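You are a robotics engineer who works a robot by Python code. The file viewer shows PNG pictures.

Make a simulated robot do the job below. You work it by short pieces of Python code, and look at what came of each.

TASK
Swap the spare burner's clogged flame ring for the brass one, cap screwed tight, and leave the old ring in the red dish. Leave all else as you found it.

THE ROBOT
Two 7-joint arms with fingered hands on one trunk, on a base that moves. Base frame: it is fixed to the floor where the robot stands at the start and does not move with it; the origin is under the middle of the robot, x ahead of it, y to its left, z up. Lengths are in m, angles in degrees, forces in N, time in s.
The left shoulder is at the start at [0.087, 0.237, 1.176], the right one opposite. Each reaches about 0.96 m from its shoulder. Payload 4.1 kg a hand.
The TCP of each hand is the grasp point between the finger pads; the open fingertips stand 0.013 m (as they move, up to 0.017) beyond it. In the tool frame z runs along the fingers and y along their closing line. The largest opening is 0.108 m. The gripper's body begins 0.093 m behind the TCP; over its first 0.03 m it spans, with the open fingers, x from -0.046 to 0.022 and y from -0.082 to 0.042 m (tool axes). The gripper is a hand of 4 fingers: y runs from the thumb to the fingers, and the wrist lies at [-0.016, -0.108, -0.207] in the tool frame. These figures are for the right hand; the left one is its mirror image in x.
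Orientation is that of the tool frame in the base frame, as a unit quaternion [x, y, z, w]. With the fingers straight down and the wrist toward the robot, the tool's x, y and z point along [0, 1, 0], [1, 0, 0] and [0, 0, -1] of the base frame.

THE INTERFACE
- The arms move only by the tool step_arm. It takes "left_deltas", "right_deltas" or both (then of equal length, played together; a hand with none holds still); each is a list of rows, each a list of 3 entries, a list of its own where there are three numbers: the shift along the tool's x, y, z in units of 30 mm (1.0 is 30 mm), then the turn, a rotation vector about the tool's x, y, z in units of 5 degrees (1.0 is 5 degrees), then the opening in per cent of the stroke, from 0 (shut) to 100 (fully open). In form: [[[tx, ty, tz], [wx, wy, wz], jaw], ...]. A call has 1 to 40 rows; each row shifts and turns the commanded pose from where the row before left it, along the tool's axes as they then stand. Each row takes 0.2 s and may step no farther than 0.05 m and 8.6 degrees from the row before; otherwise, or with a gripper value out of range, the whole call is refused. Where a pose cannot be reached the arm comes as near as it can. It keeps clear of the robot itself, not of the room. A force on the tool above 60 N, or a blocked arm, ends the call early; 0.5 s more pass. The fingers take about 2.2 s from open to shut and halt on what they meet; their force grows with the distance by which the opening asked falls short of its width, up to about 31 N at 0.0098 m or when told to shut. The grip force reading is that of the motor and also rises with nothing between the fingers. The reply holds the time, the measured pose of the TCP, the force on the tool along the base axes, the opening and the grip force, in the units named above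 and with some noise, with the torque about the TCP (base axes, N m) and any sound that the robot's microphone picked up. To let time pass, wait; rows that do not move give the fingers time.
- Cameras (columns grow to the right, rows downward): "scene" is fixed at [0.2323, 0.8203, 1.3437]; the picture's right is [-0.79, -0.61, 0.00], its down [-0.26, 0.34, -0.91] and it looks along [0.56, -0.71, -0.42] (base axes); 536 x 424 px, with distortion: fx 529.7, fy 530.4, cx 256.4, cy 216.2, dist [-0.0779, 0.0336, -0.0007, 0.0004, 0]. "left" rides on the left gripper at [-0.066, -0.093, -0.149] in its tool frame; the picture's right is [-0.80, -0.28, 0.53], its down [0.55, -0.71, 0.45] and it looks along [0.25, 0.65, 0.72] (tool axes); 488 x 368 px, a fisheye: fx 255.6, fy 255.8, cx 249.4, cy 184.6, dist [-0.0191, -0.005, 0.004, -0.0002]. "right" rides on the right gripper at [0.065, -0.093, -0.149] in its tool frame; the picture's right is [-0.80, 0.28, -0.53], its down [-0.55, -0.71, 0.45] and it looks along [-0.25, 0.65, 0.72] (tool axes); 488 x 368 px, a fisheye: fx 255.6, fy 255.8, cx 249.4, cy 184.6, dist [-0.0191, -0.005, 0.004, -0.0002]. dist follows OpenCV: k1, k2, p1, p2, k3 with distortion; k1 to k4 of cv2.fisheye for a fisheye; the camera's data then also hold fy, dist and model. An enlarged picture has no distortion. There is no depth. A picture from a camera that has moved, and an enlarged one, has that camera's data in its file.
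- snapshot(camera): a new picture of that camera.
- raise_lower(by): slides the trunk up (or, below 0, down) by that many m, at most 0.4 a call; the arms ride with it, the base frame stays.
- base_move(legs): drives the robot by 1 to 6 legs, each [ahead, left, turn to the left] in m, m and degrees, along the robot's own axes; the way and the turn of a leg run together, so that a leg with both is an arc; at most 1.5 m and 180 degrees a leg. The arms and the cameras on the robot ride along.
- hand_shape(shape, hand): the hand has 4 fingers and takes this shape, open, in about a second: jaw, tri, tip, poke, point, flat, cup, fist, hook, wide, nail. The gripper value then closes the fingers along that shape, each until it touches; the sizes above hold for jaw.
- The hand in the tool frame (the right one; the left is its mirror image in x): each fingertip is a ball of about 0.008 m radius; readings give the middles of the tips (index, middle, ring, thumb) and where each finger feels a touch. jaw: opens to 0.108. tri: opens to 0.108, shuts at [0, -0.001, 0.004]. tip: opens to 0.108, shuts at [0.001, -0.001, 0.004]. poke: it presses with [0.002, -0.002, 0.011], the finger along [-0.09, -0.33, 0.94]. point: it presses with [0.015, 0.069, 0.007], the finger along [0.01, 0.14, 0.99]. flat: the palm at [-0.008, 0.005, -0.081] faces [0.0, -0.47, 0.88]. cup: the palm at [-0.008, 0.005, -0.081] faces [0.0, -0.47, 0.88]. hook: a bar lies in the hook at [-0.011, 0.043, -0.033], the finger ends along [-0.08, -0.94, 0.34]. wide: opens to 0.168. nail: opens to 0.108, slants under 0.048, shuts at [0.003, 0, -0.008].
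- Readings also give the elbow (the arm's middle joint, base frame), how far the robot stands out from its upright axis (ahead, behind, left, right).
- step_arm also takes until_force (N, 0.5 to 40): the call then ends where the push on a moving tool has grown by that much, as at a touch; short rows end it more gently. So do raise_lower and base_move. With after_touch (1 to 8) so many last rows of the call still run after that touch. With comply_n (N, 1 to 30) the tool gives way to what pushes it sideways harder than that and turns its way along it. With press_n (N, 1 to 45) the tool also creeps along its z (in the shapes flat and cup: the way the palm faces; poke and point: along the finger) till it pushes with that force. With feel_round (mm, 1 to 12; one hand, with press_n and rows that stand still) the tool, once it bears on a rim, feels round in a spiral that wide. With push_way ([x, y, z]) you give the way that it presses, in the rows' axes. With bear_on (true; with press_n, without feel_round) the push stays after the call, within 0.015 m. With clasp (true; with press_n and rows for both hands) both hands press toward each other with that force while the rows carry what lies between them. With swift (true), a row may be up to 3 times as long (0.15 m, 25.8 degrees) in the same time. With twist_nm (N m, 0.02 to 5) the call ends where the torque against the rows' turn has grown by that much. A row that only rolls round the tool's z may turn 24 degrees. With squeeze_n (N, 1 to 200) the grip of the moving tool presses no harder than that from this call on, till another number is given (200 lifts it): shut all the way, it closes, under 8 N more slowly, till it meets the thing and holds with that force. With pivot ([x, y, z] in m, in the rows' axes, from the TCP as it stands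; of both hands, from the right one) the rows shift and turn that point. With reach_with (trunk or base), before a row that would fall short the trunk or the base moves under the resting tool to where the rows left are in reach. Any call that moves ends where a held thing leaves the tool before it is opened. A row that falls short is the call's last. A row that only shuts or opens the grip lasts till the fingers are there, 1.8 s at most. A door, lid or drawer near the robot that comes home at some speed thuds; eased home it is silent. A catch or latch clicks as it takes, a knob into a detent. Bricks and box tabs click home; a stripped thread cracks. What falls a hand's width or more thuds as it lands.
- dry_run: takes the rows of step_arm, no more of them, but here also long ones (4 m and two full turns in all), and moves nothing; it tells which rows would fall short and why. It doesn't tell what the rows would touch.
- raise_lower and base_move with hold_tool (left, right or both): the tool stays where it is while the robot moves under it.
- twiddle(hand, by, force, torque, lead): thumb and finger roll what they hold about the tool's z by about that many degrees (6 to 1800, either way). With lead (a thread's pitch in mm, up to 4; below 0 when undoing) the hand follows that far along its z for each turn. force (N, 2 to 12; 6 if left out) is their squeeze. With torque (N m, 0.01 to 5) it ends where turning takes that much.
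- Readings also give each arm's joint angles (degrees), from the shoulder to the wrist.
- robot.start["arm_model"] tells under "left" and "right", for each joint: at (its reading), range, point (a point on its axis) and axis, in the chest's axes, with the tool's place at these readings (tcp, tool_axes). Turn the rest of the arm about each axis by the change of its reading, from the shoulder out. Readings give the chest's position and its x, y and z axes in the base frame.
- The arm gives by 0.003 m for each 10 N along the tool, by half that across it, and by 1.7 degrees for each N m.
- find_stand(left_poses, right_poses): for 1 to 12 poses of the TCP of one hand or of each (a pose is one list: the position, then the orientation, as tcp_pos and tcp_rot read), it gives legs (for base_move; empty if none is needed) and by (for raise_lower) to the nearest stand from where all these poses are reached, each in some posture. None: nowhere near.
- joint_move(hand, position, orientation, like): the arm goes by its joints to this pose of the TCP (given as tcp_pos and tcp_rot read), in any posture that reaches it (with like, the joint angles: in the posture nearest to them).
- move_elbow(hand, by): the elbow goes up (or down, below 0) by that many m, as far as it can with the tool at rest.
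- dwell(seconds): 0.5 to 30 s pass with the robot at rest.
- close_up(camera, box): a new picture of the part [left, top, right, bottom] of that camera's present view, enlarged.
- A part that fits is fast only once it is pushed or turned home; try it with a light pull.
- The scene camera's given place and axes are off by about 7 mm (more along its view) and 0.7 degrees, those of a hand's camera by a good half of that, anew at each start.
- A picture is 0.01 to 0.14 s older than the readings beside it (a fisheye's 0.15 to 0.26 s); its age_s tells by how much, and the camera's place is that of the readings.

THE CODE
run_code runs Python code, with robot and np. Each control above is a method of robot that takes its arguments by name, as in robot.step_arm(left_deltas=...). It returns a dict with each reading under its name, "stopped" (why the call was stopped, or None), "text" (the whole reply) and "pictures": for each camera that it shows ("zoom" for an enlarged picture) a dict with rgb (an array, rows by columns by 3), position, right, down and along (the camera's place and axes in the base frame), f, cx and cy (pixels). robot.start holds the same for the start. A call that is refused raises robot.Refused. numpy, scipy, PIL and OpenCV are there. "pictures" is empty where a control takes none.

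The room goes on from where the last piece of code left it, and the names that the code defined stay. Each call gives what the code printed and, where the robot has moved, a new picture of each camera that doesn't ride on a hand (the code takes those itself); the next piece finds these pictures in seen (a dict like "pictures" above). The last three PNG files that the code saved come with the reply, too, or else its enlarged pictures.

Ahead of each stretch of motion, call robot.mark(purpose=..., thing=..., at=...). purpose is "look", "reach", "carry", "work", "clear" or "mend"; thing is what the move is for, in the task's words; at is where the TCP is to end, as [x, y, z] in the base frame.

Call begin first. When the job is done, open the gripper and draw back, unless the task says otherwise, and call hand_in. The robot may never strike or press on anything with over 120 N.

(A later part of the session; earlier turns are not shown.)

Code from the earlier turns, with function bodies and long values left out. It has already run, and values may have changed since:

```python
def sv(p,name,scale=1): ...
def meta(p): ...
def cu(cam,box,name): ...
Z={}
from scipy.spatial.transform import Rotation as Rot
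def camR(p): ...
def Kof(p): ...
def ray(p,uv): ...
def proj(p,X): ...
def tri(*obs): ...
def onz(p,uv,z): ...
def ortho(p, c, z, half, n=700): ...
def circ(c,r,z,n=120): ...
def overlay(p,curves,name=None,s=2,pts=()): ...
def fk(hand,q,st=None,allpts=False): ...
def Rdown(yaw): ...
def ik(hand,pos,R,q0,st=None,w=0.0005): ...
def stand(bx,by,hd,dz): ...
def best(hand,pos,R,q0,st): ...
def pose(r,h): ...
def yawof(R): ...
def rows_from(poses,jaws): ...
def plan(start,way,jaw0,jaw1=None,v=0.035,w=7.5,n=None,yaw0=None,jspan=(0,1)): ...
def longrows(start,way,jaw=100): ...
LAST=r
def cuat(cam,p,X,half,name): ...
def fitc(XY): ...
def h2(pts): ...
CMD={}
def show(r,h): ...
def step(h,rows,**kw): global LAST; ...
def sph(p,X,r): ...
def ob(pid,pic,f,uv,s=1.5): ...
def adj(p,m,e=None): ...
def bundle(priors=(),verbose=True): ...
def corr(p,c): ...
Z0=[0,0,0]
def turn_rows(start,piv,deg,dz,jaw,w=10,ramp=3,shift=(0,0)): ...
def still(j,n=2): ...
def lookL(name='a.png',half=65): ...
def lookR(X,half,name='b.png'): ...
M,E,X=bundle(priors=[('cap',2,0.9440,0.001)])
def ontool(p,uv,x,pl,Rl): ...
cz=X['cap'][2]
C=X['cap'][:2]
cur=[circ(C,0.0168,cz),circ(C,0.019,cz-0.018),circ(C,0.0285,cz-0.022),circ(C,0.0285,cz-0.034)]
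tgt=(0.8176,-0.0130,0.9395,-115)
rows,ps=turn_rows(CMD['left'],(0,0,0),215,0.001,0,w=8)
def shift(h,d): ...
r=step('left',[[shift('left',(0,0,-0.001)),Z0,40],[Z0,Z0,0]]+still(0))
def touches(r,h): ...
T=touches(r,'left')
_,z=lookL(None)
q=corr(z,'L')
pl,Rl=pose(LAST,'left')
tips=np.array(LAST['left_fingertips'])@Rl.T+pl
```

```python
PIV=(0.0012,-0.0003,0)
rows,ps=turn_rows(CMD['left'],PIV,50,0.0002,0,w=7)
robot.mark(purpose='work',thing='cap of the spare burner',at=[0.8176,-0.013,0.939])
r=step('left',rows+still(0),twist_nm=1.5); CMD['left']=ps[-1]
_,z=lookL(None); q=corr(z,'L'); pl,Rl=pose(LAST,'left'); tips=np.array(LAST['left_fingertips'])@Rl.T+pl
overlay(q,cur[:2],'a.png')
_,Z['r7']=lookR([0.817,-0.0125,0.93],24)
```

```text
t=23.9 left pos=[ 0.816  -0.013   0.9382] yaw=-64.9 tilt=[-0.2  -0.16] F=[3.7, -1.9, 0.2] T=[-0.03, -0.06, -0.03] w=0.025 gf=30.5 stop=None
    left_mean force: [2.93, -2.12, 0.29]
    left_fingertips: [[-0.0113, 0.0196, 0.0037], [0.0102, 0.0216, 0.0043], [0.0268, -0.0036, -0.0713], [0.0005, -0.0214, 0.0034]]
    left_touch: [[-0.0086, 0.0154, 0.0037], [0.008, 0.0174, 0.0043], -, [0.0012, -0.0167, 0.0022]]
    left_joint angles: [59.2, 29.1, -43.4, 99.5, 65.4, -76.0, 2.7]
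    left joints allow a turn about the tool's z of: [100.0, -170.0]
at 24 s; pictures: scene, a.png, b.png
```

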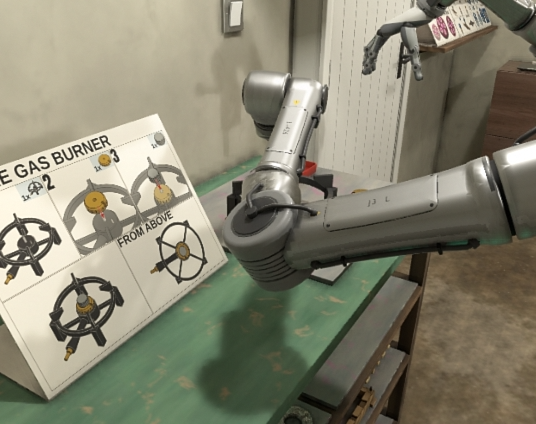

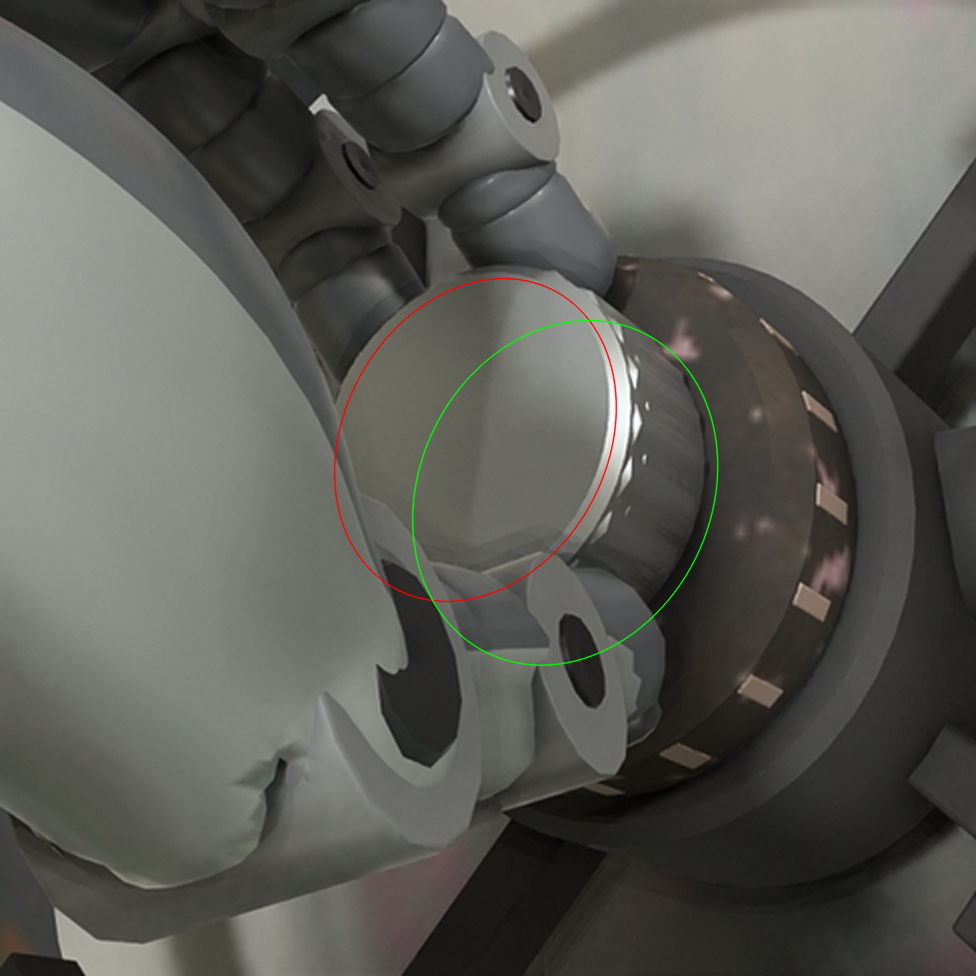

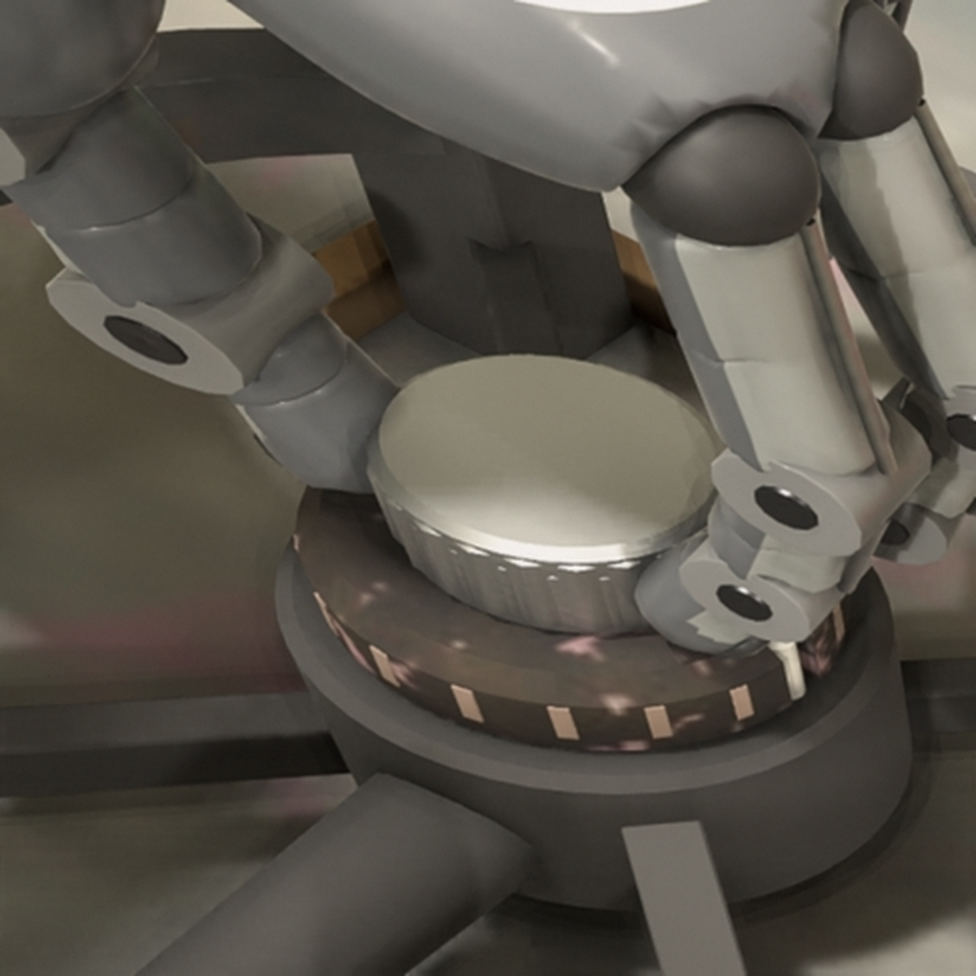

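```python
PIV=(0.0008,0.0,0)
rows,ps=turn_rows(CMD['left'],PIV,155,0.0010,0,w=8.4,shift=(0.0004,-0.0004))
print(robot.dry_run(left_deltas=rows)['text'])
robot.mark(purpose='work',thing='cap of the spare burner',at=[0.8176,-0.013,0.940])
r=step('left',rows+still(0),twist_nm=0.8); CMD['left']=ps[-1]; print(CMD['left'][0],r['left_elbow'])
_,z=lookL(None); q=corr(z,'L')
overlay(q,cur[:2],'a.png')
_,Z['r8']=lookR([0.817,-0.0125,0.93],24)
```

```text
every row is in reach
left fingertips at the last pose, as now bent (base frame): [[0.828, 0.006, 0.937], [0.807, 0.008, 0.937], [0.79, -0.017, 1.012], [0.816, -0.035, 0.938]]
t=29.0 left pos=[ 0.8187 -0.0134  0.9399] yaw=90.0 tilt=[-0.11  0.23] F=[1.0, -0.9, -1.4] T=[0.02, 0.02, 0.07] w=0.0241 gf=31.0 stop=None
    left_mean force: [1.7, -1.31, -1.62]
    left_fingertips: [[-0.0113, 0.0196, 0.0037], [0.0075, 0.0205, 0.0039], [0.027, -0.0047, -0.0723], [0.0009, -0.0237, 0.0036]]
    left_touch: [[-0.0092, 0.0152, 0.0041], [0.0063, 0.0158, 0.0035], -, [0.0015, -0.0181, 0.0016]]
    left_joint angles: [96.0, 14.0, -88.1, 72.1, 89.8, -112.6, 164.4]
    left joints allow a turn about the tool's z of: [150.0, -40.0]
[ 0.8198 -0.0141  0.9397] [0.6222, 0.1698, 1.2118]
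at 29 s; pictures: scene, a.png, b.png
```

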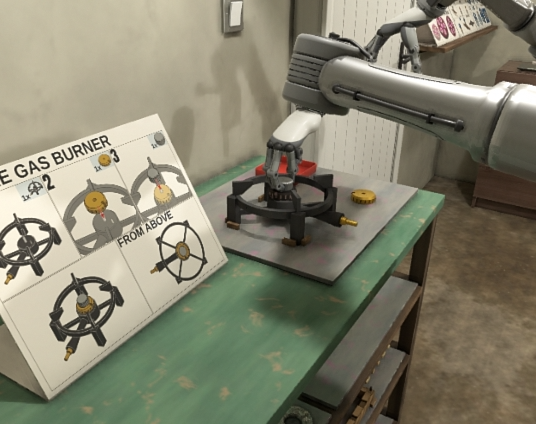

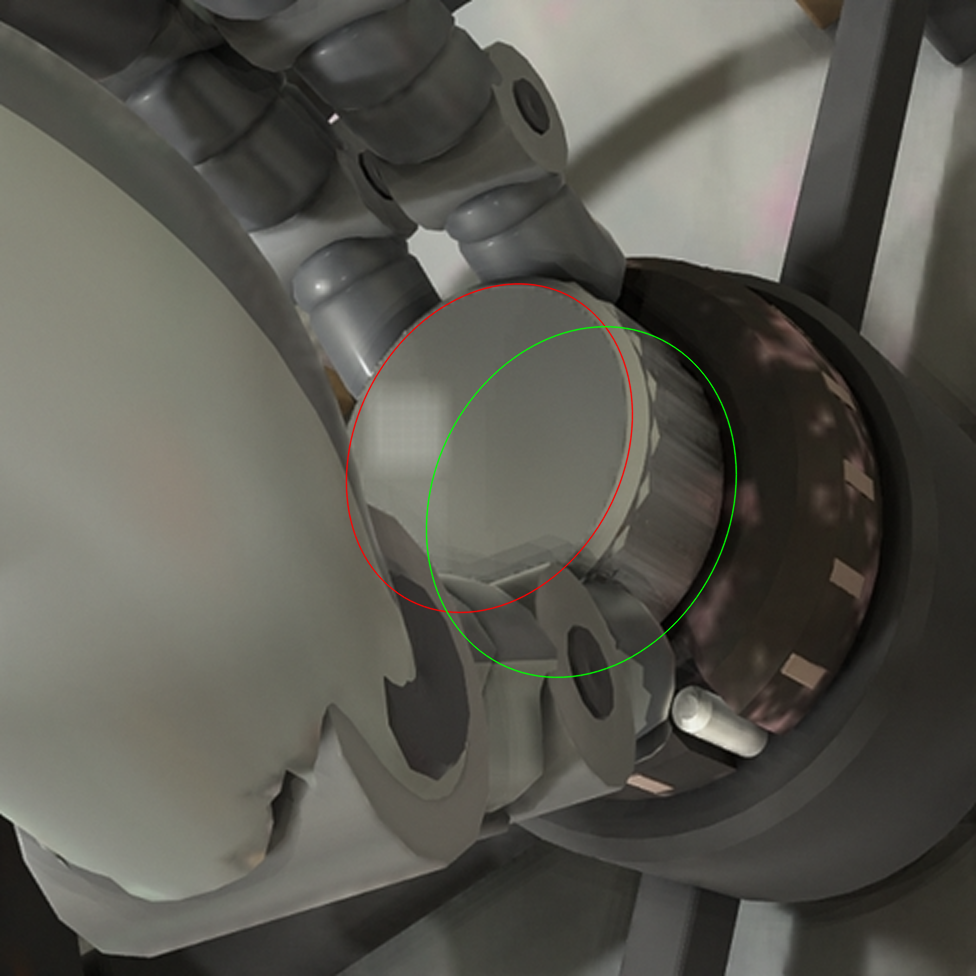

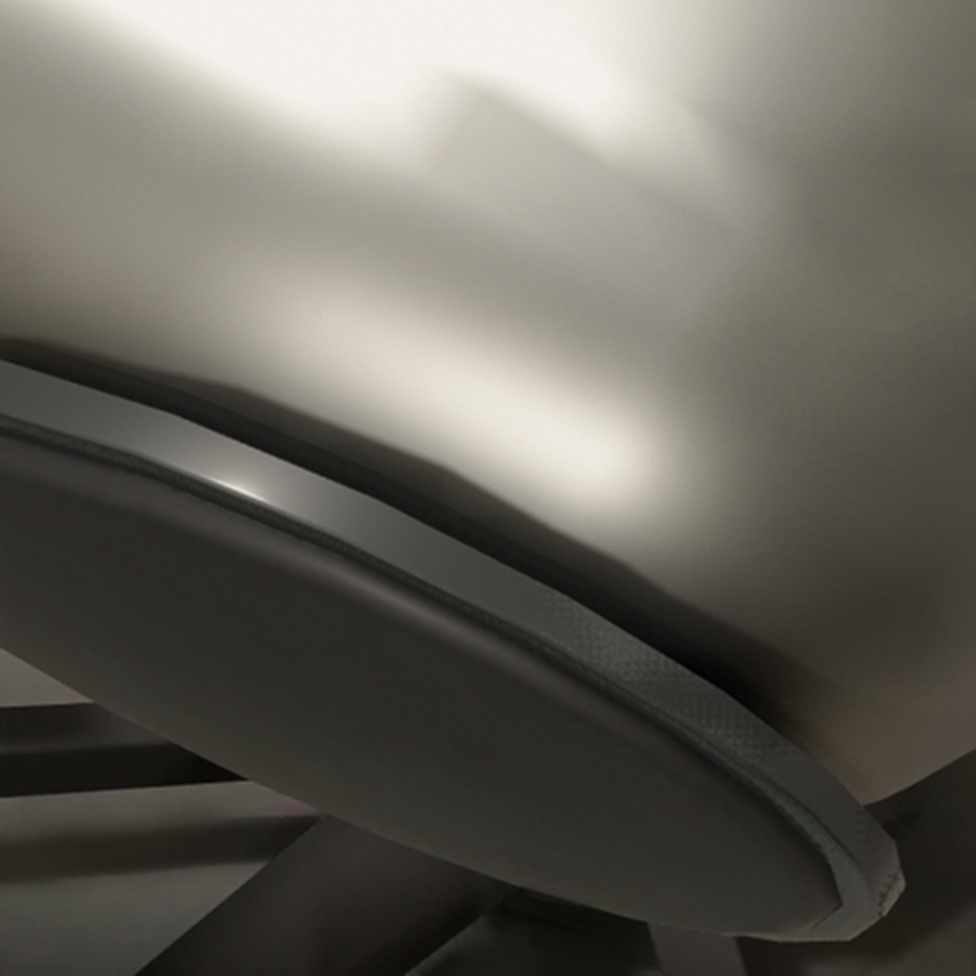

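```python
def lookS(X,half,name='c.png'):
    p=robot.snapshot(camera='scene')['pictures']['scene']
    return cuat('scene',p,X,half,name)
robot.mark(purpose='work',thing='cap of the spare burner',at=[0.8187,-0.0134,0.942])
r=step('left',[[shift('left',(0,0,0.001)),Z0,0],[shift('left',(0,0,0.001)),Z0,0]]+still(0,3))
Z['s9']=lookS([0.817,-0.0125,0.93],24)
```

```text
t=30.5 left pos=[ 0.8189 -0.0135  0.9402] yaw=90.0 tilt=[-0.23  0.23] F=[4.9, -0.5, -4.9] T=[0.01, -0.02, 0.06] w=0.0241 gf=30.6 stop=None
    left_mean force: [4.88, -0.6, -5.11]
    left_fingertips: [[-0.0093, 0.02, 0.0039], [0.009, 0.0202, 0.0031], [0.027, -0.0047, -0.0723], [0.0009, -0.0237, 0.0036]]
    left_touch: [[-0.0077, 0.0148, 0.0042], [0.007, 0.0156, 0.004], -, [0.0007, -0.0175, 0.002]]
    left_joint angles: [98.6, 14.2, -91.4, 72.4, 93.3, -110.1, 164.4]
    left joints allow a turn about the tool's z of: [150.0, -40.0]
at 30 s; pictures: scene, c.png
```

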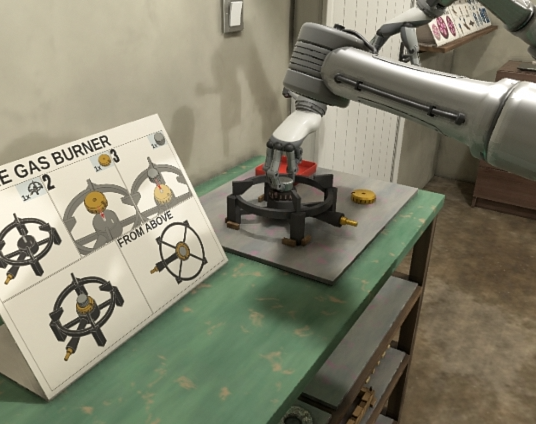

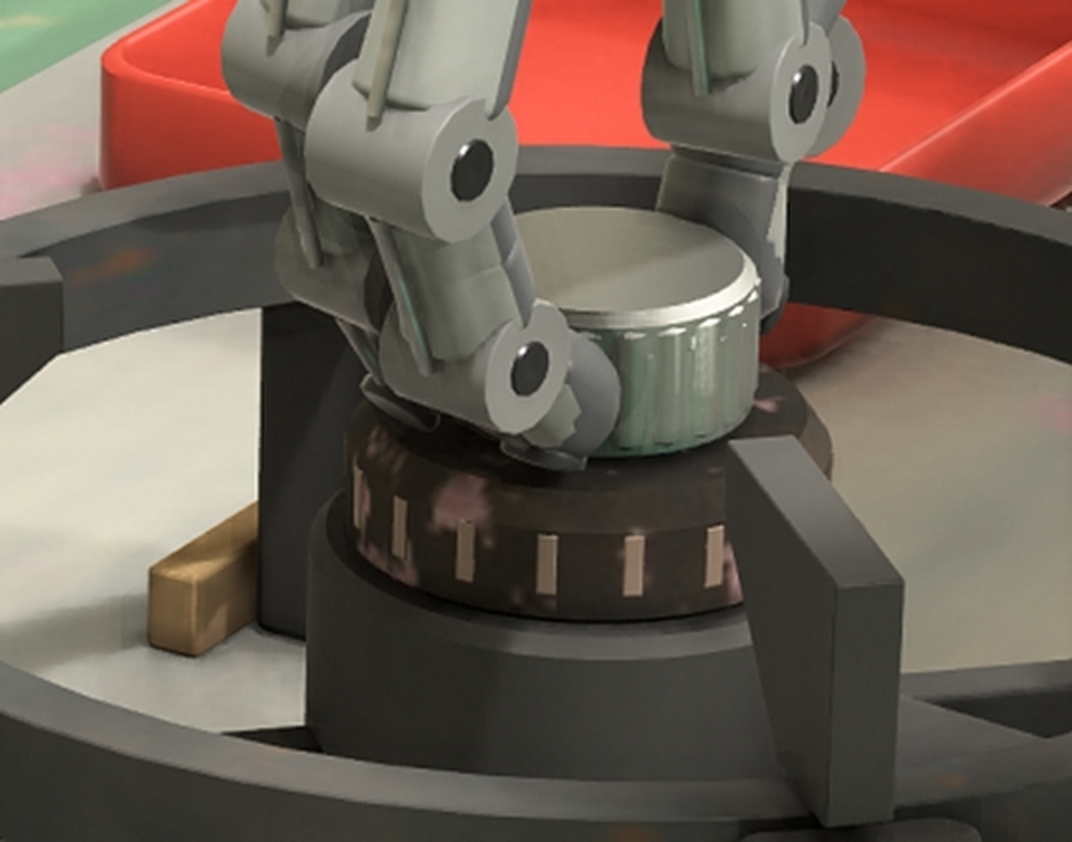

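```python
e0=h2([(375,252),(510,206),(648,255),(513,303)]); e1=h2([(590,206),(744,264),(625,313),(690,224),(705,299)])
qa=corr(Z['s_b2'],'S'); qb=corr(Z['s9'],'S')
ca=fitc(onz(qa,e0,0.9447))[0]
for z in [0.9447,0.946,0.9475]: print(z,ca,fitc(onz(qb,e1,z)))
def rewind(h,deg,newpos,jaw,w=14):
    """open-handed roll by deg (CCW from above +), shifting to newpos in the gentle first and last rows"""
    p0,R0=CMD[h]; d=np.array(newpos)-p0
    ends=[3.5,8.0]; mid=abs(deg)-2*sum(ends); m=int(np.ceil(mid/w))
    inc=ends+[mid/m]*m+ends[::-1]; fr=[0.5,0.5]+[0]*(m+2)
    ps=[(p0,R0)]
    for a,f in zip(inc,fr):
        p,R=ps[-1]; ps.append((p+d*f,Rot.from_euler('z',np.sign(deg)*a,degrees=True).as_matrix()@R))
    rows=rows_from(ps,[jaw]*len(inc))
    for r_,f in zip(rows,fr):
        if f==0: r_[0]=[0,0,0]
        r_[1][0]=0;r_[1][1]=0
    return rows,ps
rows,ps=rewind('left',-205,(0.8182,-0.0133,0.9395),48)
print(robot.dry_run(left_deltas=rows)['text'])
robot.mark(purpose='work',thing='cap of the spare burner',at=[0.8182,-0.0133,0.9395])
r=step('left',[[Z0,Z0,48]]+rows); CMD['left']=ps[-1]
r=step('left',[[Z0,Z0,0]]+still(0))
print(fitc(touches(r,'left')))
_,z=lookL(None); q=corr(z,'L')
overlay(q,cur[:2],'a.png')
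```

```text
0.9447 [ 0.8181 -0.0145] (array([ 0.8193, -0.0153]), np.float64(0.017321054984812474), np.float64(0.00033039479941001775))
0.946 [ 0.8181 -0.0145] (array([ 0.8174, -0.0126]), np.float64(0.01726457918501016), np.float64(0.0003293175376290672))
0.9475 [ 0.8181 -0.0145] (array([ 0.8152, -0.0095]), np.float64(0.01719941480066451), np.float64(0.0003280745432665015))
every row is in reach
left fingertips at the last pose, as now bent (base frame): [[0.799, -0.026, 0.936], [0.815, -0.034, 0.936], [0.842, -0.02, 1.012], [0.826, 0.008, 0.937]]
t=36.4 left pos=[ 0.8166 -0.0123  0.9402] yaw=-115.2 tilt=[-0.07 -0.34] F=[0.4, 0.9, 1.0] T=[0.02, 0.0, 0.0] w=0.0524 gf=0.0 stop=None
    left_fingertips: [[-0.0098, 0.0339, 0.0034], [0.0086, 0.0343, 0.0041], [0.0268, -0.0078, -0.0603], [0.0032, -0.0347, 0.0029]]
    left_joint angles: [87.5, 33.2, -75.6, 72.8, 126.4, -69.7, -65.4]
    left joints allow a turn about the tool's z of: [50.0, -50.0]
t=38.7 left pos=[ 0.8167 -0.0121  0.9399] yaw=-115.1 tilt=[-0.19 -0.31] F=[0.3, 0.1, 0.0] T=[-0.06, 0.01, -0.05] w=0.0272 gf=27.7 stop=None
    left_mean force: [-0.37, -0.55, 0.09]
    left_fingertips: [[-0.0105, 0.0196, 0.0039], [0.0099, 0.022, 0.0039], [0.0264, -0.0053, -0.0683], [0.0005, -0.0233, 0.0026]]
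    left_touch: [[-0.0075, 0.0156, 0.0038], [0.0085, 0.0177, 0.0037], -, [0.0009, -0.0168, 0.0023]]
    left_joint angles: [87.5, 33.2, -75.6, 72.8, 126.3, -69.7, -65.3]
    left joints allow a turn about the tool's z of: [50.0, -50.0]
(array([0.0026, 0.0009]), np.float64(0.017798430692299774), np.float64(2.8327915739802466e-18))
at 39 s; pictures: scene, a.png
```

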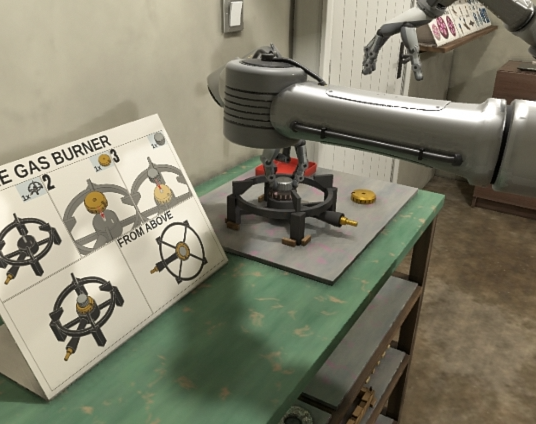

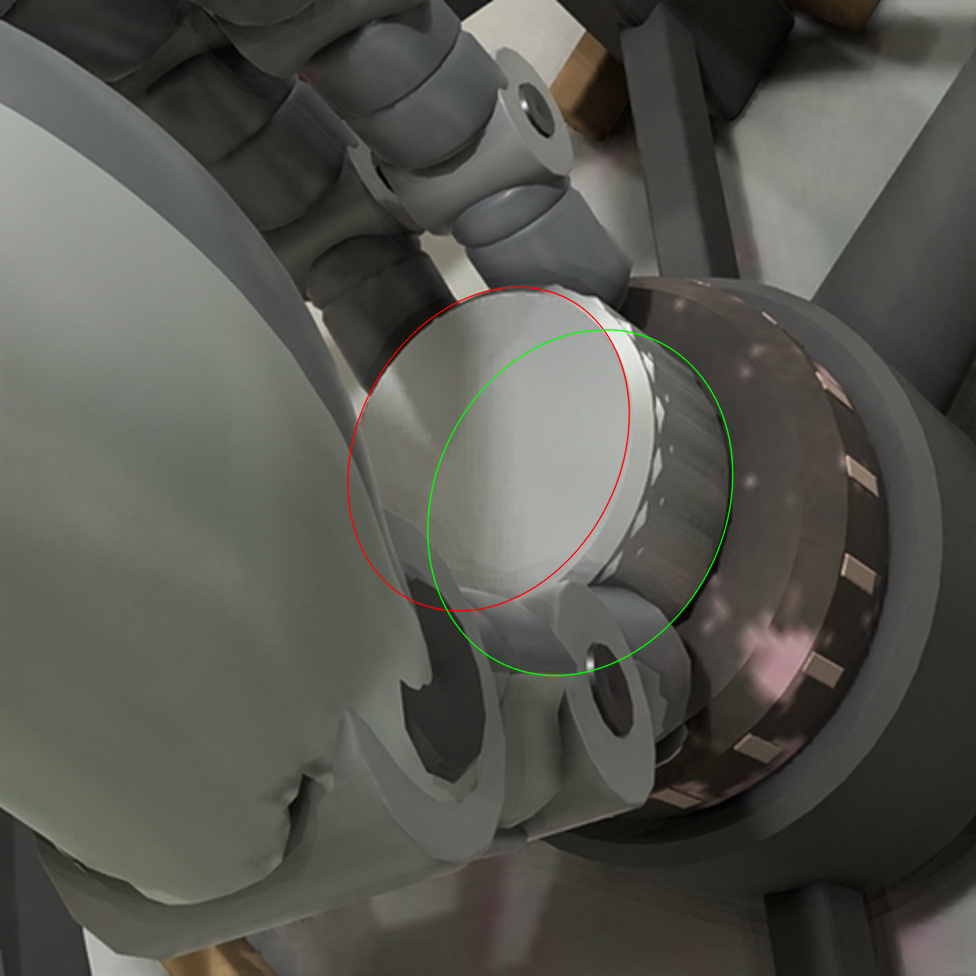

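```python
rows,ps=turn_rows(CMD['left'],(0.0005,0,0),205,0.0024,0,w=8.4,shift=(0.0005,-0.0002))
d=robot.dry_run(left_deltas=rows)['text']; print(d)
if d.startswith('every row'):
    robot.mark(purpose='work',thing='cap of the spare burner',at=[0.8185,-0.0133,0.942])
    r=step('left',rows+still(0,3),twist_nm=0.8); CMD['left']=ps[-1]; print(CMD['left'][0],r['left_elbow'])
    Z['s10']=lookS([0.817,-0.0125,0.93],24)
```

```text
every row is in reach
left fingertips at the last pose, as now bent (base frame): [[0.827, 0.007, 0.939], [0.807, 0.009, 0.939], [0.79, -0.02, 1.012], [0.816, -0.036, 0.941]]
t=45.2 left pos=[ 0.8186 -0.014   0.9417] yaw=90.1 tilt=[-0.23  0.11] F=[6.7, -2.0, -3.7] T=[0.05, -0.07, 0.01] w=0.0255 gf=30.9 stop=None
    left_mean force: [6.71, -2.63, -3.4]
    left_fingertips: [[-0.0105, 0.0196, 0.0039], [0.0103, 0.0209, 0.004], [0.0267, -0.0039, -0.0707], [0.0005, -0.0233, 0.0026]]
    left_touch: [[-0.0065, 0.0163, 0.0039], [0.0076, 0.0174, 0.0042], -, [0.0005, -0.0186, 0.0016]]
    left_joint angles: [106.0, 13.0, -103.0, 71.9, 103.8, -101.0, 162.9]
    left joints allow a turn about the tool's z of: [140.0, -40.0]
[ 0.8197 -0.0137  0.9419] [0.6108, 0.1465, 1.2655]
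at 45 s; pictures: scene, c.png
```

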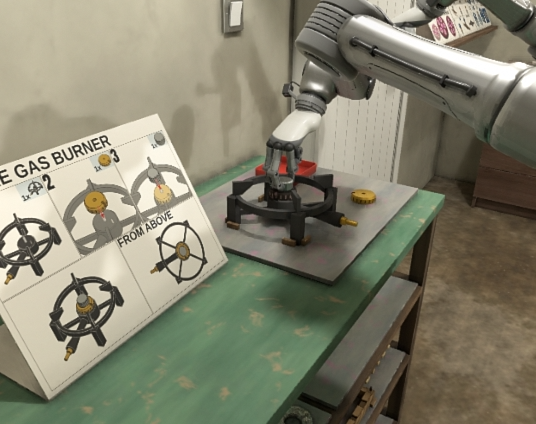

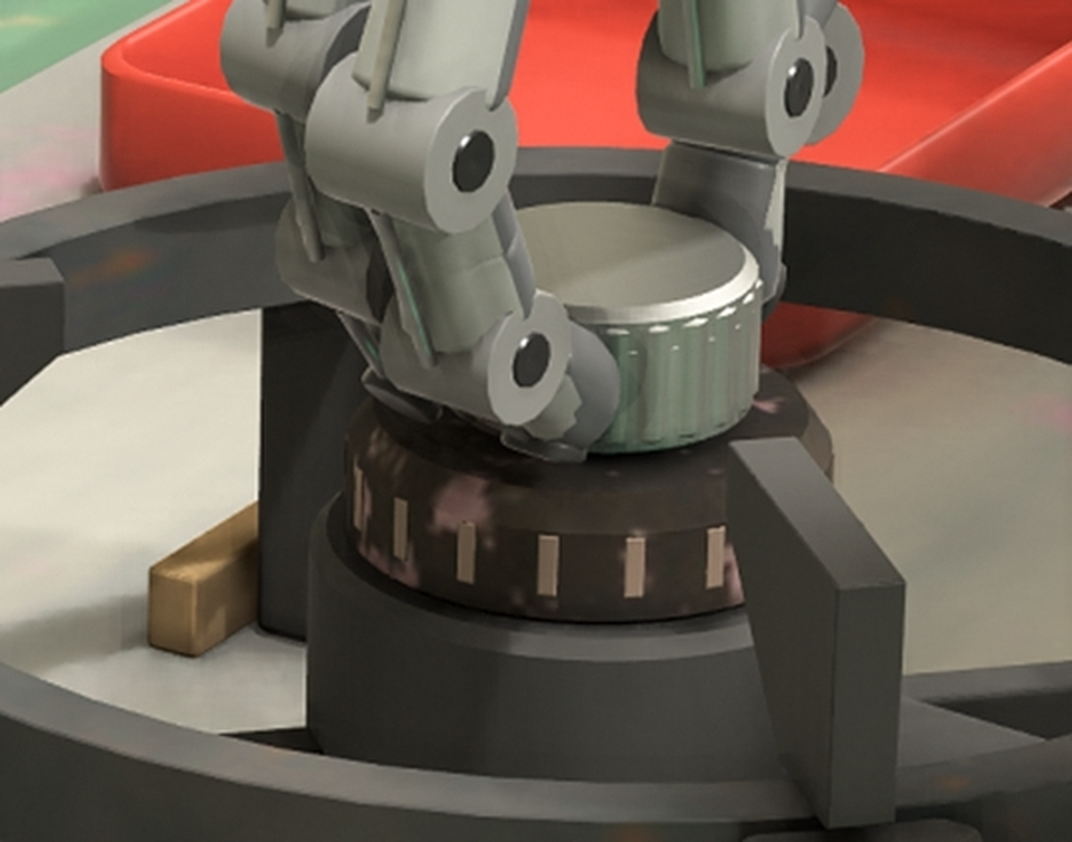

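```python
robot.mark(purpose='work',thing='cap of the spare burner',at=[0.8197,-0.014,0.9425])
r=step('left',[[shift('left',(0.0013,-0.0005,0.0007)),Z0,0]]+still(0,3))
Z['s11']=lookS([0.817,-0.0125,0.93],24)
```

```text
t=46.5 left pos=[ 0.8189 -0.0138  0.9416] yaw=90.1 tilt=[-0.34  0.11] F=[2.6, -2.0, -3.6] T=[0.07, -0.02, -0.04] w=0.0255 gf=30.7 stop=None
    left_mean force: [2.58, -2.02, -4.29]
    left_fingertips: [[-0.0097, 0.0181, 0.0042], [0.0103, 0.0209, 0.004], [0.0267, -0.0039, -0.0707], [0.0005, -0.0233, 0.0026]]
    left_touch: [[-0.0072, 0.0165, 0.0037], [0.0079, 0.0177, 0.0039], -, [0.0019, -0.0175, 0.0013]]
    left_joint angles: [105.8, 12.9, -103.0, 71.4, 103.8, -101.1, 162.5]
    left joints allow a turn about the tool's z of: [140.0, -40.0]
at 47 s; pictures: scene, c.png
```

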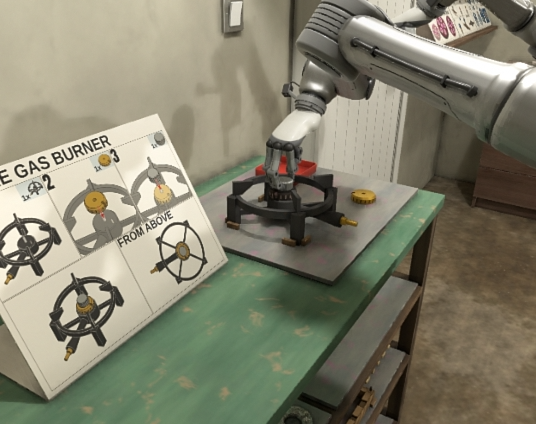

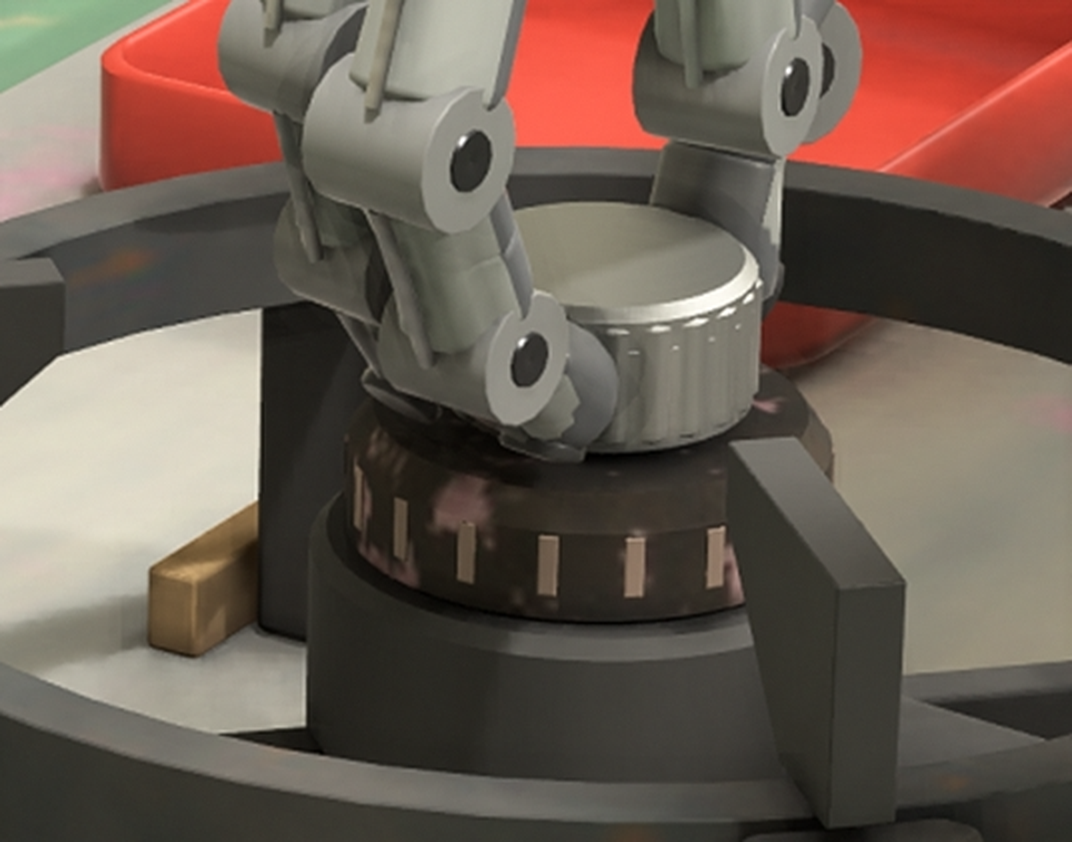

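```python
def unscrew_stroke(zg):
    rows,ps=rewind('left',-205,(0.8182,-0.0133,zg),44)
    robot.mark(purpose='work',thing='cap of the spare burner',at=[0.8182,-0.0133,zg])
    r=step('left',[[Z0,Z0,44]]+rows+[[Z0,Z0,0],[Z0,Z0,0]]); CMD['left']=ps[-1]
    if r['stopped'] or len(touches(r,'left'))<3: return r
    rows,ps=turn_rows(CMD['left'],(0.0005,0,0),205,0.0030,0,w=8.4,shift=(0.0020,-0.0008))
    robot.mark(purpose='work',thing='cap of the spare burner',at=[0.819,-0.0138,zg+0.003])
    r=step('left',rows+still(0,3),twist_nm=0.8); CMD['left']=ps[-1]; print(CMD['left'][0])
    return r
r=unscrew_stroke(0.9398)
Z['s12']=lookS([0.817,-0.0125,0.93],24)
```

```text
t=54.0 left pos=[ 0.8149 -0.0131  0.9415] yaw=-115.2 tilt=[-0.16 -0.2 ] F=[-0.2, 0.3, 0.4] T=[-0.06, 0.0, -0.04] w=0.0279 gf=30.7 stop=None
    left_mean force: [0.15, -0.05, 0.37]
    left_fingertips: [[-0.0087, 0.019, 0.0041], [0.0103, 0.0209, 0.004], [0.0259, -0.008, -0.0631], [0.001, -0.0238, 0.0029]]
    left_touch: [[-0.0061, 0.0159, 0.0044], [0.0077, 0.0168, 0.0042], -, [0.0006, -0.0179, 0.003]]
    left_joint angles: [88.4, 33.4, -77.2, 72.9, 127.8, -68.9, -65.7]
    left joints allow a turn about the tool's z of: [60.0, -50.0]
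t=60.5 left pos=[ 0.8193 -0.0133  0.9431] yaw=90.0 tilt=[-0.23  0.23] F=[2.5, 0.5, 0.3] T=[0.05, -0.04, -0.02] w=0.0236 gf=30.9 stop=None
    left_mean force: [2.71, -0.24, -0.56]
    left_fingertips: [[-0.0112, 0.0191, 0.0039], [0.0103, 0.0209, 0.004], [0.0271, -0.0054, -0.0715], [0.0013, -0.0226, 0.0026]]
    left_touch: [[-0.0081, 0.0157, 0.0038], [0.0085, 0.0173, 0.004], -, [0.0012, -0.0178, 0.0024]]
    left_joint angles: [105.5, 12.7, -102.7, 71.3, 103.3, -101.3, 162.5]
    left joints allow a turn about the tool's z of: [140.0, -40.0]
[ 0.8212 -0.0143  0.9428]
at 61 s; pictures: scene, c.png
```

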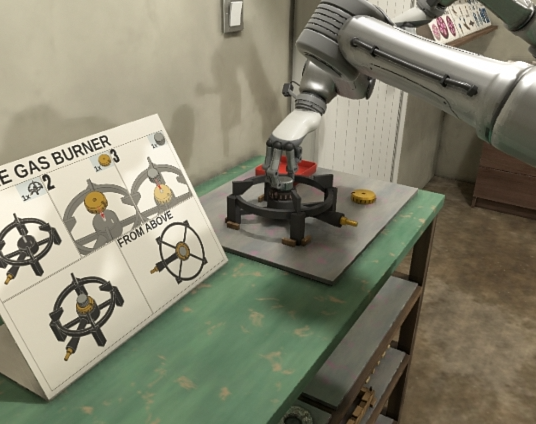

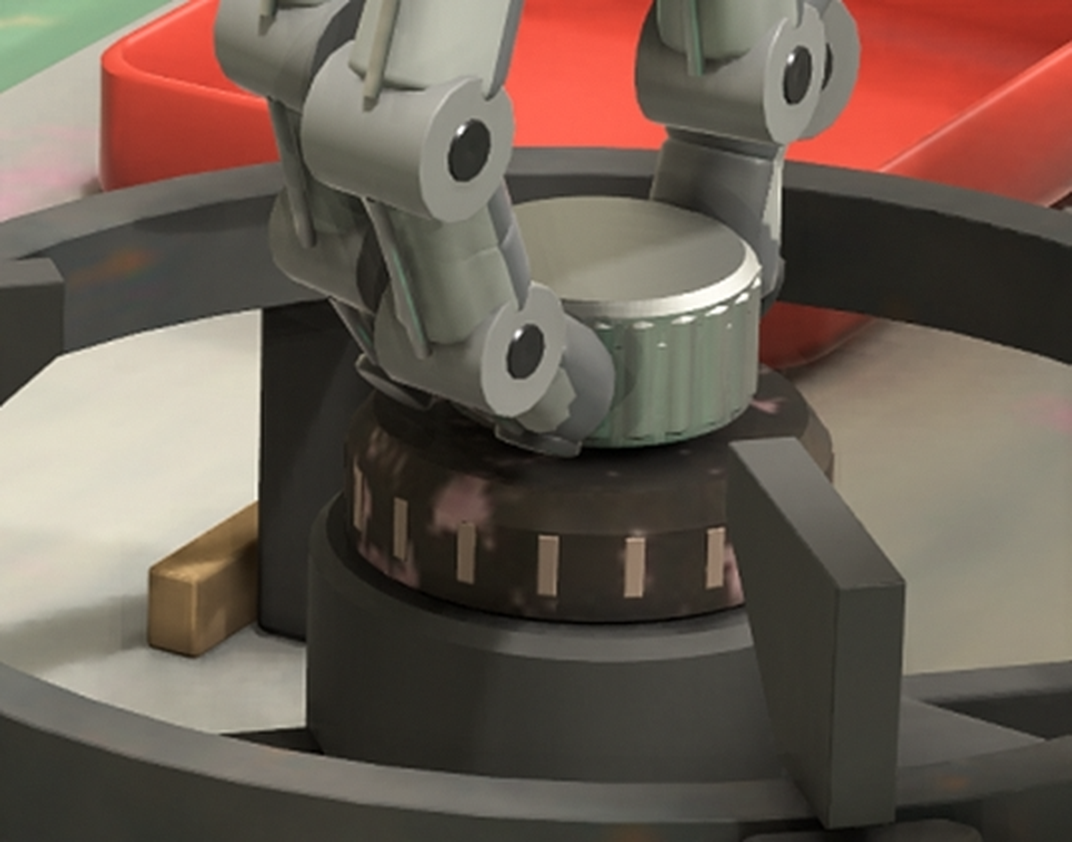

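```python
CAP_OFF=(CMD['left'],pose(LAST,'left'))
robot.mark(purpose='work',thing='cap of the spare burner',at=[0.8193,-0.0135,0.946])
r=step('left',[[shift('left',(0.0003,0,0.001)),Z0,0],[shift('left',(0,0,0.001)),Z0,0],[shift('left',(0,0,0.001)),Z0,0]]+still(0,2),until_force=5)
Z['s13']=lookS([0.817,-0.0125,0.93],24)
```

```text
t=61.9 left pos=[ 0.8193 -0.0133  0.9432] yaw=90.0 tilt=[-0.23  0.34] F=[2.6, 0.9, -1.4] T=[0.07, 0.03, 0.0] w=0.0237 gf=31.5 stop=stopped in row 4 (left hand): the force on the tool changed by as much as was asked; the commanded pose now lies on the row's line, as far along as the tool got
    left_fingertips: [[-0.0112, 0.0191, 0.0039], [0.0103, 0.0209, 0.004], [0.0271, -0.0054, -0.0715], [0.0013, -0.0226, 0.0026]]
    left_touch: [[-0.0084, 0.0152, 0.0034], [0.0076, 0.0174, 0.0038], -, [0.0001, -0.0177, 0.0021]]
    left_joint angles: [105.5, 12.7, -102.6, 71.3, 103.3, -101.4, 162.5]
    left joints allow a turn about the tool's z of: [140.0, -40.0]
    stopped in row 4 (left hand): the force on the tool changed by as much as was asked; the commanded pose now lies on the row's line, as far along as the tool got
at 62 s; pictures: scene, c.png
```

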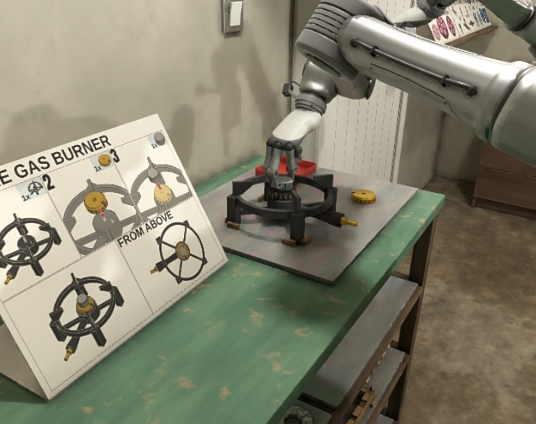

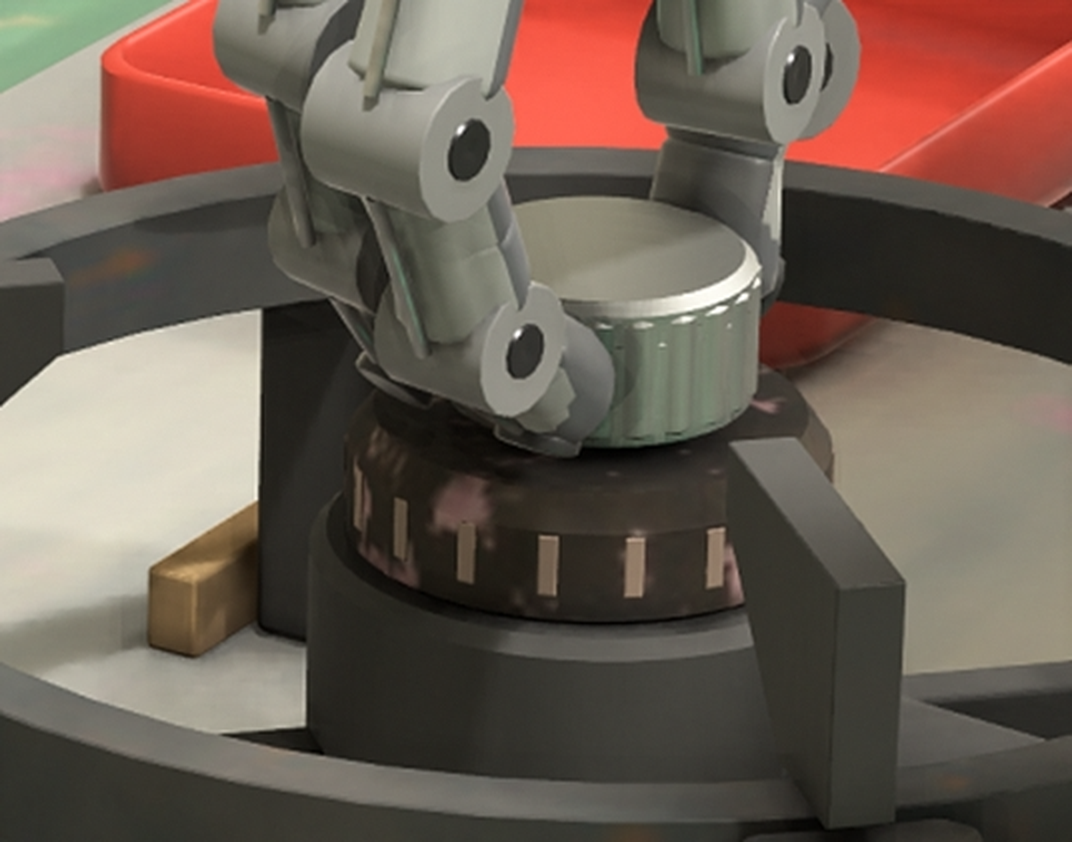

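```python
CMD['left']=(np.array([0.8213,-0.0143,0.9435]),CMD['left'][1])
def unscrew_stroke(zg,rise=0.0042):
    rows,ps=rewind('left',-205,(0.8186,-0.0133,zg),44,w=12)
    robot.mark(purpose='work',thing='cap of the spare burner',at=[0.8182,-0.0133,zg])
    r=step('left',[[Z0,Z0,44]]+rows+[[Z0,Z0,0],[Z0,Z0,0]]); CMD['left']=ps[-1]
    if r['stopped'] or len(touches(r,'left'))<3: return r
    rows,ps=turn_rows(CMD['left'],(0.0005,0,0),205,rise,0,w=8.4,shift=(0.0022,-0.0008))
    robot.mark(purpose='work',thing='cap of the spare burner',at=[0.819,-0.0138,zg+rise])
    r=step('left',rows+still(0,3),twist_nm=0.8); CMD['left']=ps[-1]; print(CMD['left'][0])
    return r
r=unscrew_stroke(0.9402)
Z['s14']=lookS([0.817,-0.0125,0.93],24)
```

```text
t=69.1 left pos=[ 0.8157 -0.0102  0.9396] yaw=-115.0 tilt=[-0.34  0.07] F=[-1.5, 1.1, 0.1] T=[0.01, -0.01, 0.02] w=0.0301 gf=22.5 stop=None
    left_mean force: [-0.3, -0.15, 0.26]
    left_fingertips: [[-0.01, 0.021, 0.0039], [0.0104, 0.0228, 0.0047], [0.0267, -0.0079, -0.0642], [0.0013, -0.0226, 0.0026]]
    left_touch: [[-0.0064, 0.0179, 0.0041], [0.0083, 0.0184, 0.0039], -, [0.002, -0.0168, 0.0025]]
    left_joint angles: [87.9, 33.2, -77.2, 72.7, 127.3, -68.8, -65.6]
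    left joints allow a turn about the tool's z of: [60.0, -50.0]
t=75.7 left pos=[ 0.8213 -0.0131  0.9428] yaw=90.0 tilt=[-0.11  0.34] F=[6.5, -0.2, -6.0] T=[0.0, -0.03, -0.07] w=0.0244 gf=31.2 stop=None
    left_mean force: [6.63, -0.05, -6.64]
    left_fingertips: [[-0.0104, 0.0189, 0.0041], [0.0095, 0.0234, 0.0042], [0.0262, -0.0045, -0.0709], [0.0009, -0.0224, 0.003]]
    left_touch: [[-0.0086, 0.0159, 0.0039], [0.0079, 0.0179, 0.0039], -, [0.0026, -0.0166, 0.0028]]
    left_joint angles: [106.4, 12.4, -104.1, 71.0, 104.4, -100.4, 162.2]
    left joints allow a turn about the tool's z of: [140.0, -40.0]
[ 0.8218 -0.0143  0.9444]
at 76 s; pictures: scene, c.png
```

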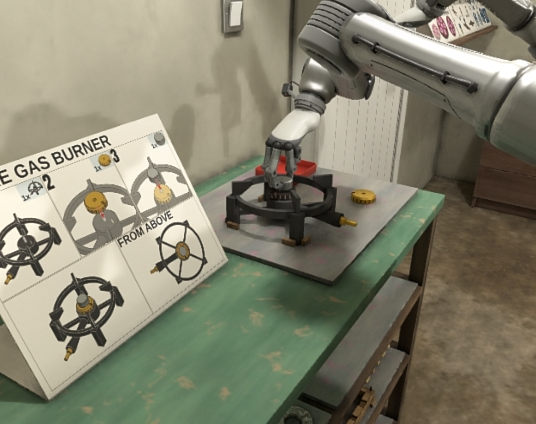

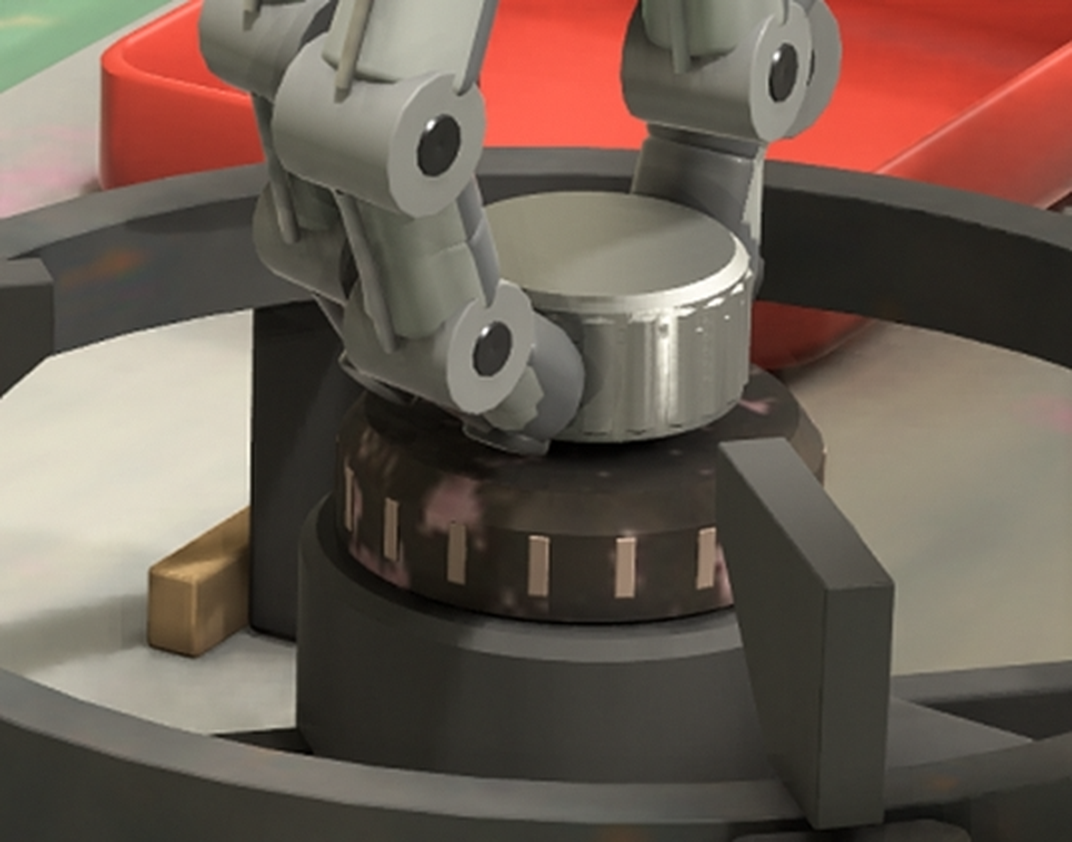

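```python
CAPC=np.array([0.8189,-0.0121])
def resync(h):
    p,R=pose(LAST,h); CMD[h]=(p.copy(),Rdown(round(yawof(CMD[h][1]),2)))
def unscrew_stroke(zg,rise=0.0035):
    g=np.r_[CAPC-0.0014*Rdown(-115)[:2,0],zg]
    resync('left')
    rows,ps=rewind('left',-205,g,44,w=12)
    robot.mark(purpose='work',thing='cap of the spare burner',at=[float(x) for x in g])
    r=step('left',[[Z0,Z0,44]]+rows+still(44,1)); CMD['left']=ps[-1]; resync('left')
    d=g-CMD['left'][0]; print('corr',d)
    r=step('left',[[shift('left',d),Z0,38],[Z0,Z0,0],[Z0,Z0,0]])
    if r['stopped'] or len(touches(r,'left'))<3: return r
    print(fitc(touches(r,'left'))[0])
    rows,ps=turn_rows(CMD['left'],(0.0014,0,0),205,rise,0,w=8.4,shift=(0.0006,-0.0003))
    robot.mark(purpose='work',thing='cap of the spare burner',at=[float(x) for x in ps[-1][0]])
    r=step('left',rows+still(0,3),twist_nm=0.8); CMD['left']=ps[-1]; print(CMD['left'][0])
    return r
r=unscrew_stroke(0.9412)
Z['s15']=lookS([0.817,-0.0125,0.93],24)
```

```text
t=82.4 left pos=[ 0.815  -0.0115  0.9436] yaw=-115.3 tilt=[-0.27 -0.17] F=[0.3, -0.9, -0.4] T=[0.02, 0.03, -0.02] w=0.0482 gf=0.1 stop=None
    left_fingertips: [[-0.0104, 0.0328, 0.004], [0.009, 0.0319, 0.005], [0.027, -0.0076, -0.0598], [0.0033, -0.0324, 0.0034]]
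    left_joint angles: [88.3, 33.3, -77.2, 72.7, 127.8, -69.1, -66.0]
    left joints allow a turn about the tool's z of: [60.0, -50.0]
corr [ 0.0026 -0.     -0.0024]
t=84.2 left pos=[ 0.8187 -0.0107  0.9413] yaw=-115.2 tilt=[-0.36 -0.04] F=[-0.8, -0.5, 0.0] T=[0.01, -0.01, 0.01] w=0.0297 gf=23.1 stop=None
    left_mean force: [-0.3, -0.13, -0.11]
    left_fingertips: [[-0.0098, 0.0211, 0.0035], [0.0095, 0.0223, 0.0033], [0.0276, -0.0082, -0.0666], [0.0012, -0.0223, 0.0031]]
    left_touch: [[-0.0068, 0.0166, 0.0042], [0.008, 0.0183, 0.0041], -, [0.0016, -0.0178, 0.0028]]
    left_joint angles: [88.1, 32.9, -77.1, 71.8, 127.7, -69.4, -66.3]
    left joints allow a turn about the tool's z of: [50.0, -50.0]
[0.0025 0.0007]
t=90.7 left pos=[ 0.8198 -0.0132  0.9426] yaw=89.8 tilt=[0.   0.23] F=[-6.2, 0.3, -2.6] T=[0.02, 0.02, -0.05] w=0.026 gf=31.2 stop=None
    left_mean force: [-6.92, -0.28, -2.94]
    left_fingertips: [[-0.0092, 0.0201, 0.0039], [0.0115, 0.021, 0.0052], [0.0274, -0.0054, -0.0714], [0.0012, -0.0223, 0.0031]]
    left_touch: [[-0.0071, 0.0159, 0.0036], [0.008, 0.0166, 0.0036], -, [0.0026, -0.0185, 0.0023]]
    left_joint angles: [107.1, 12.4, -105.0, 71.1, 105.2, -99.6, 161.8]
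    left joints allow a turn about the tool's z of: [140.0, -40.0]
[ 0.8209 -0.0124  0.9447]
at 91 s; pictures: scene, c.png
```

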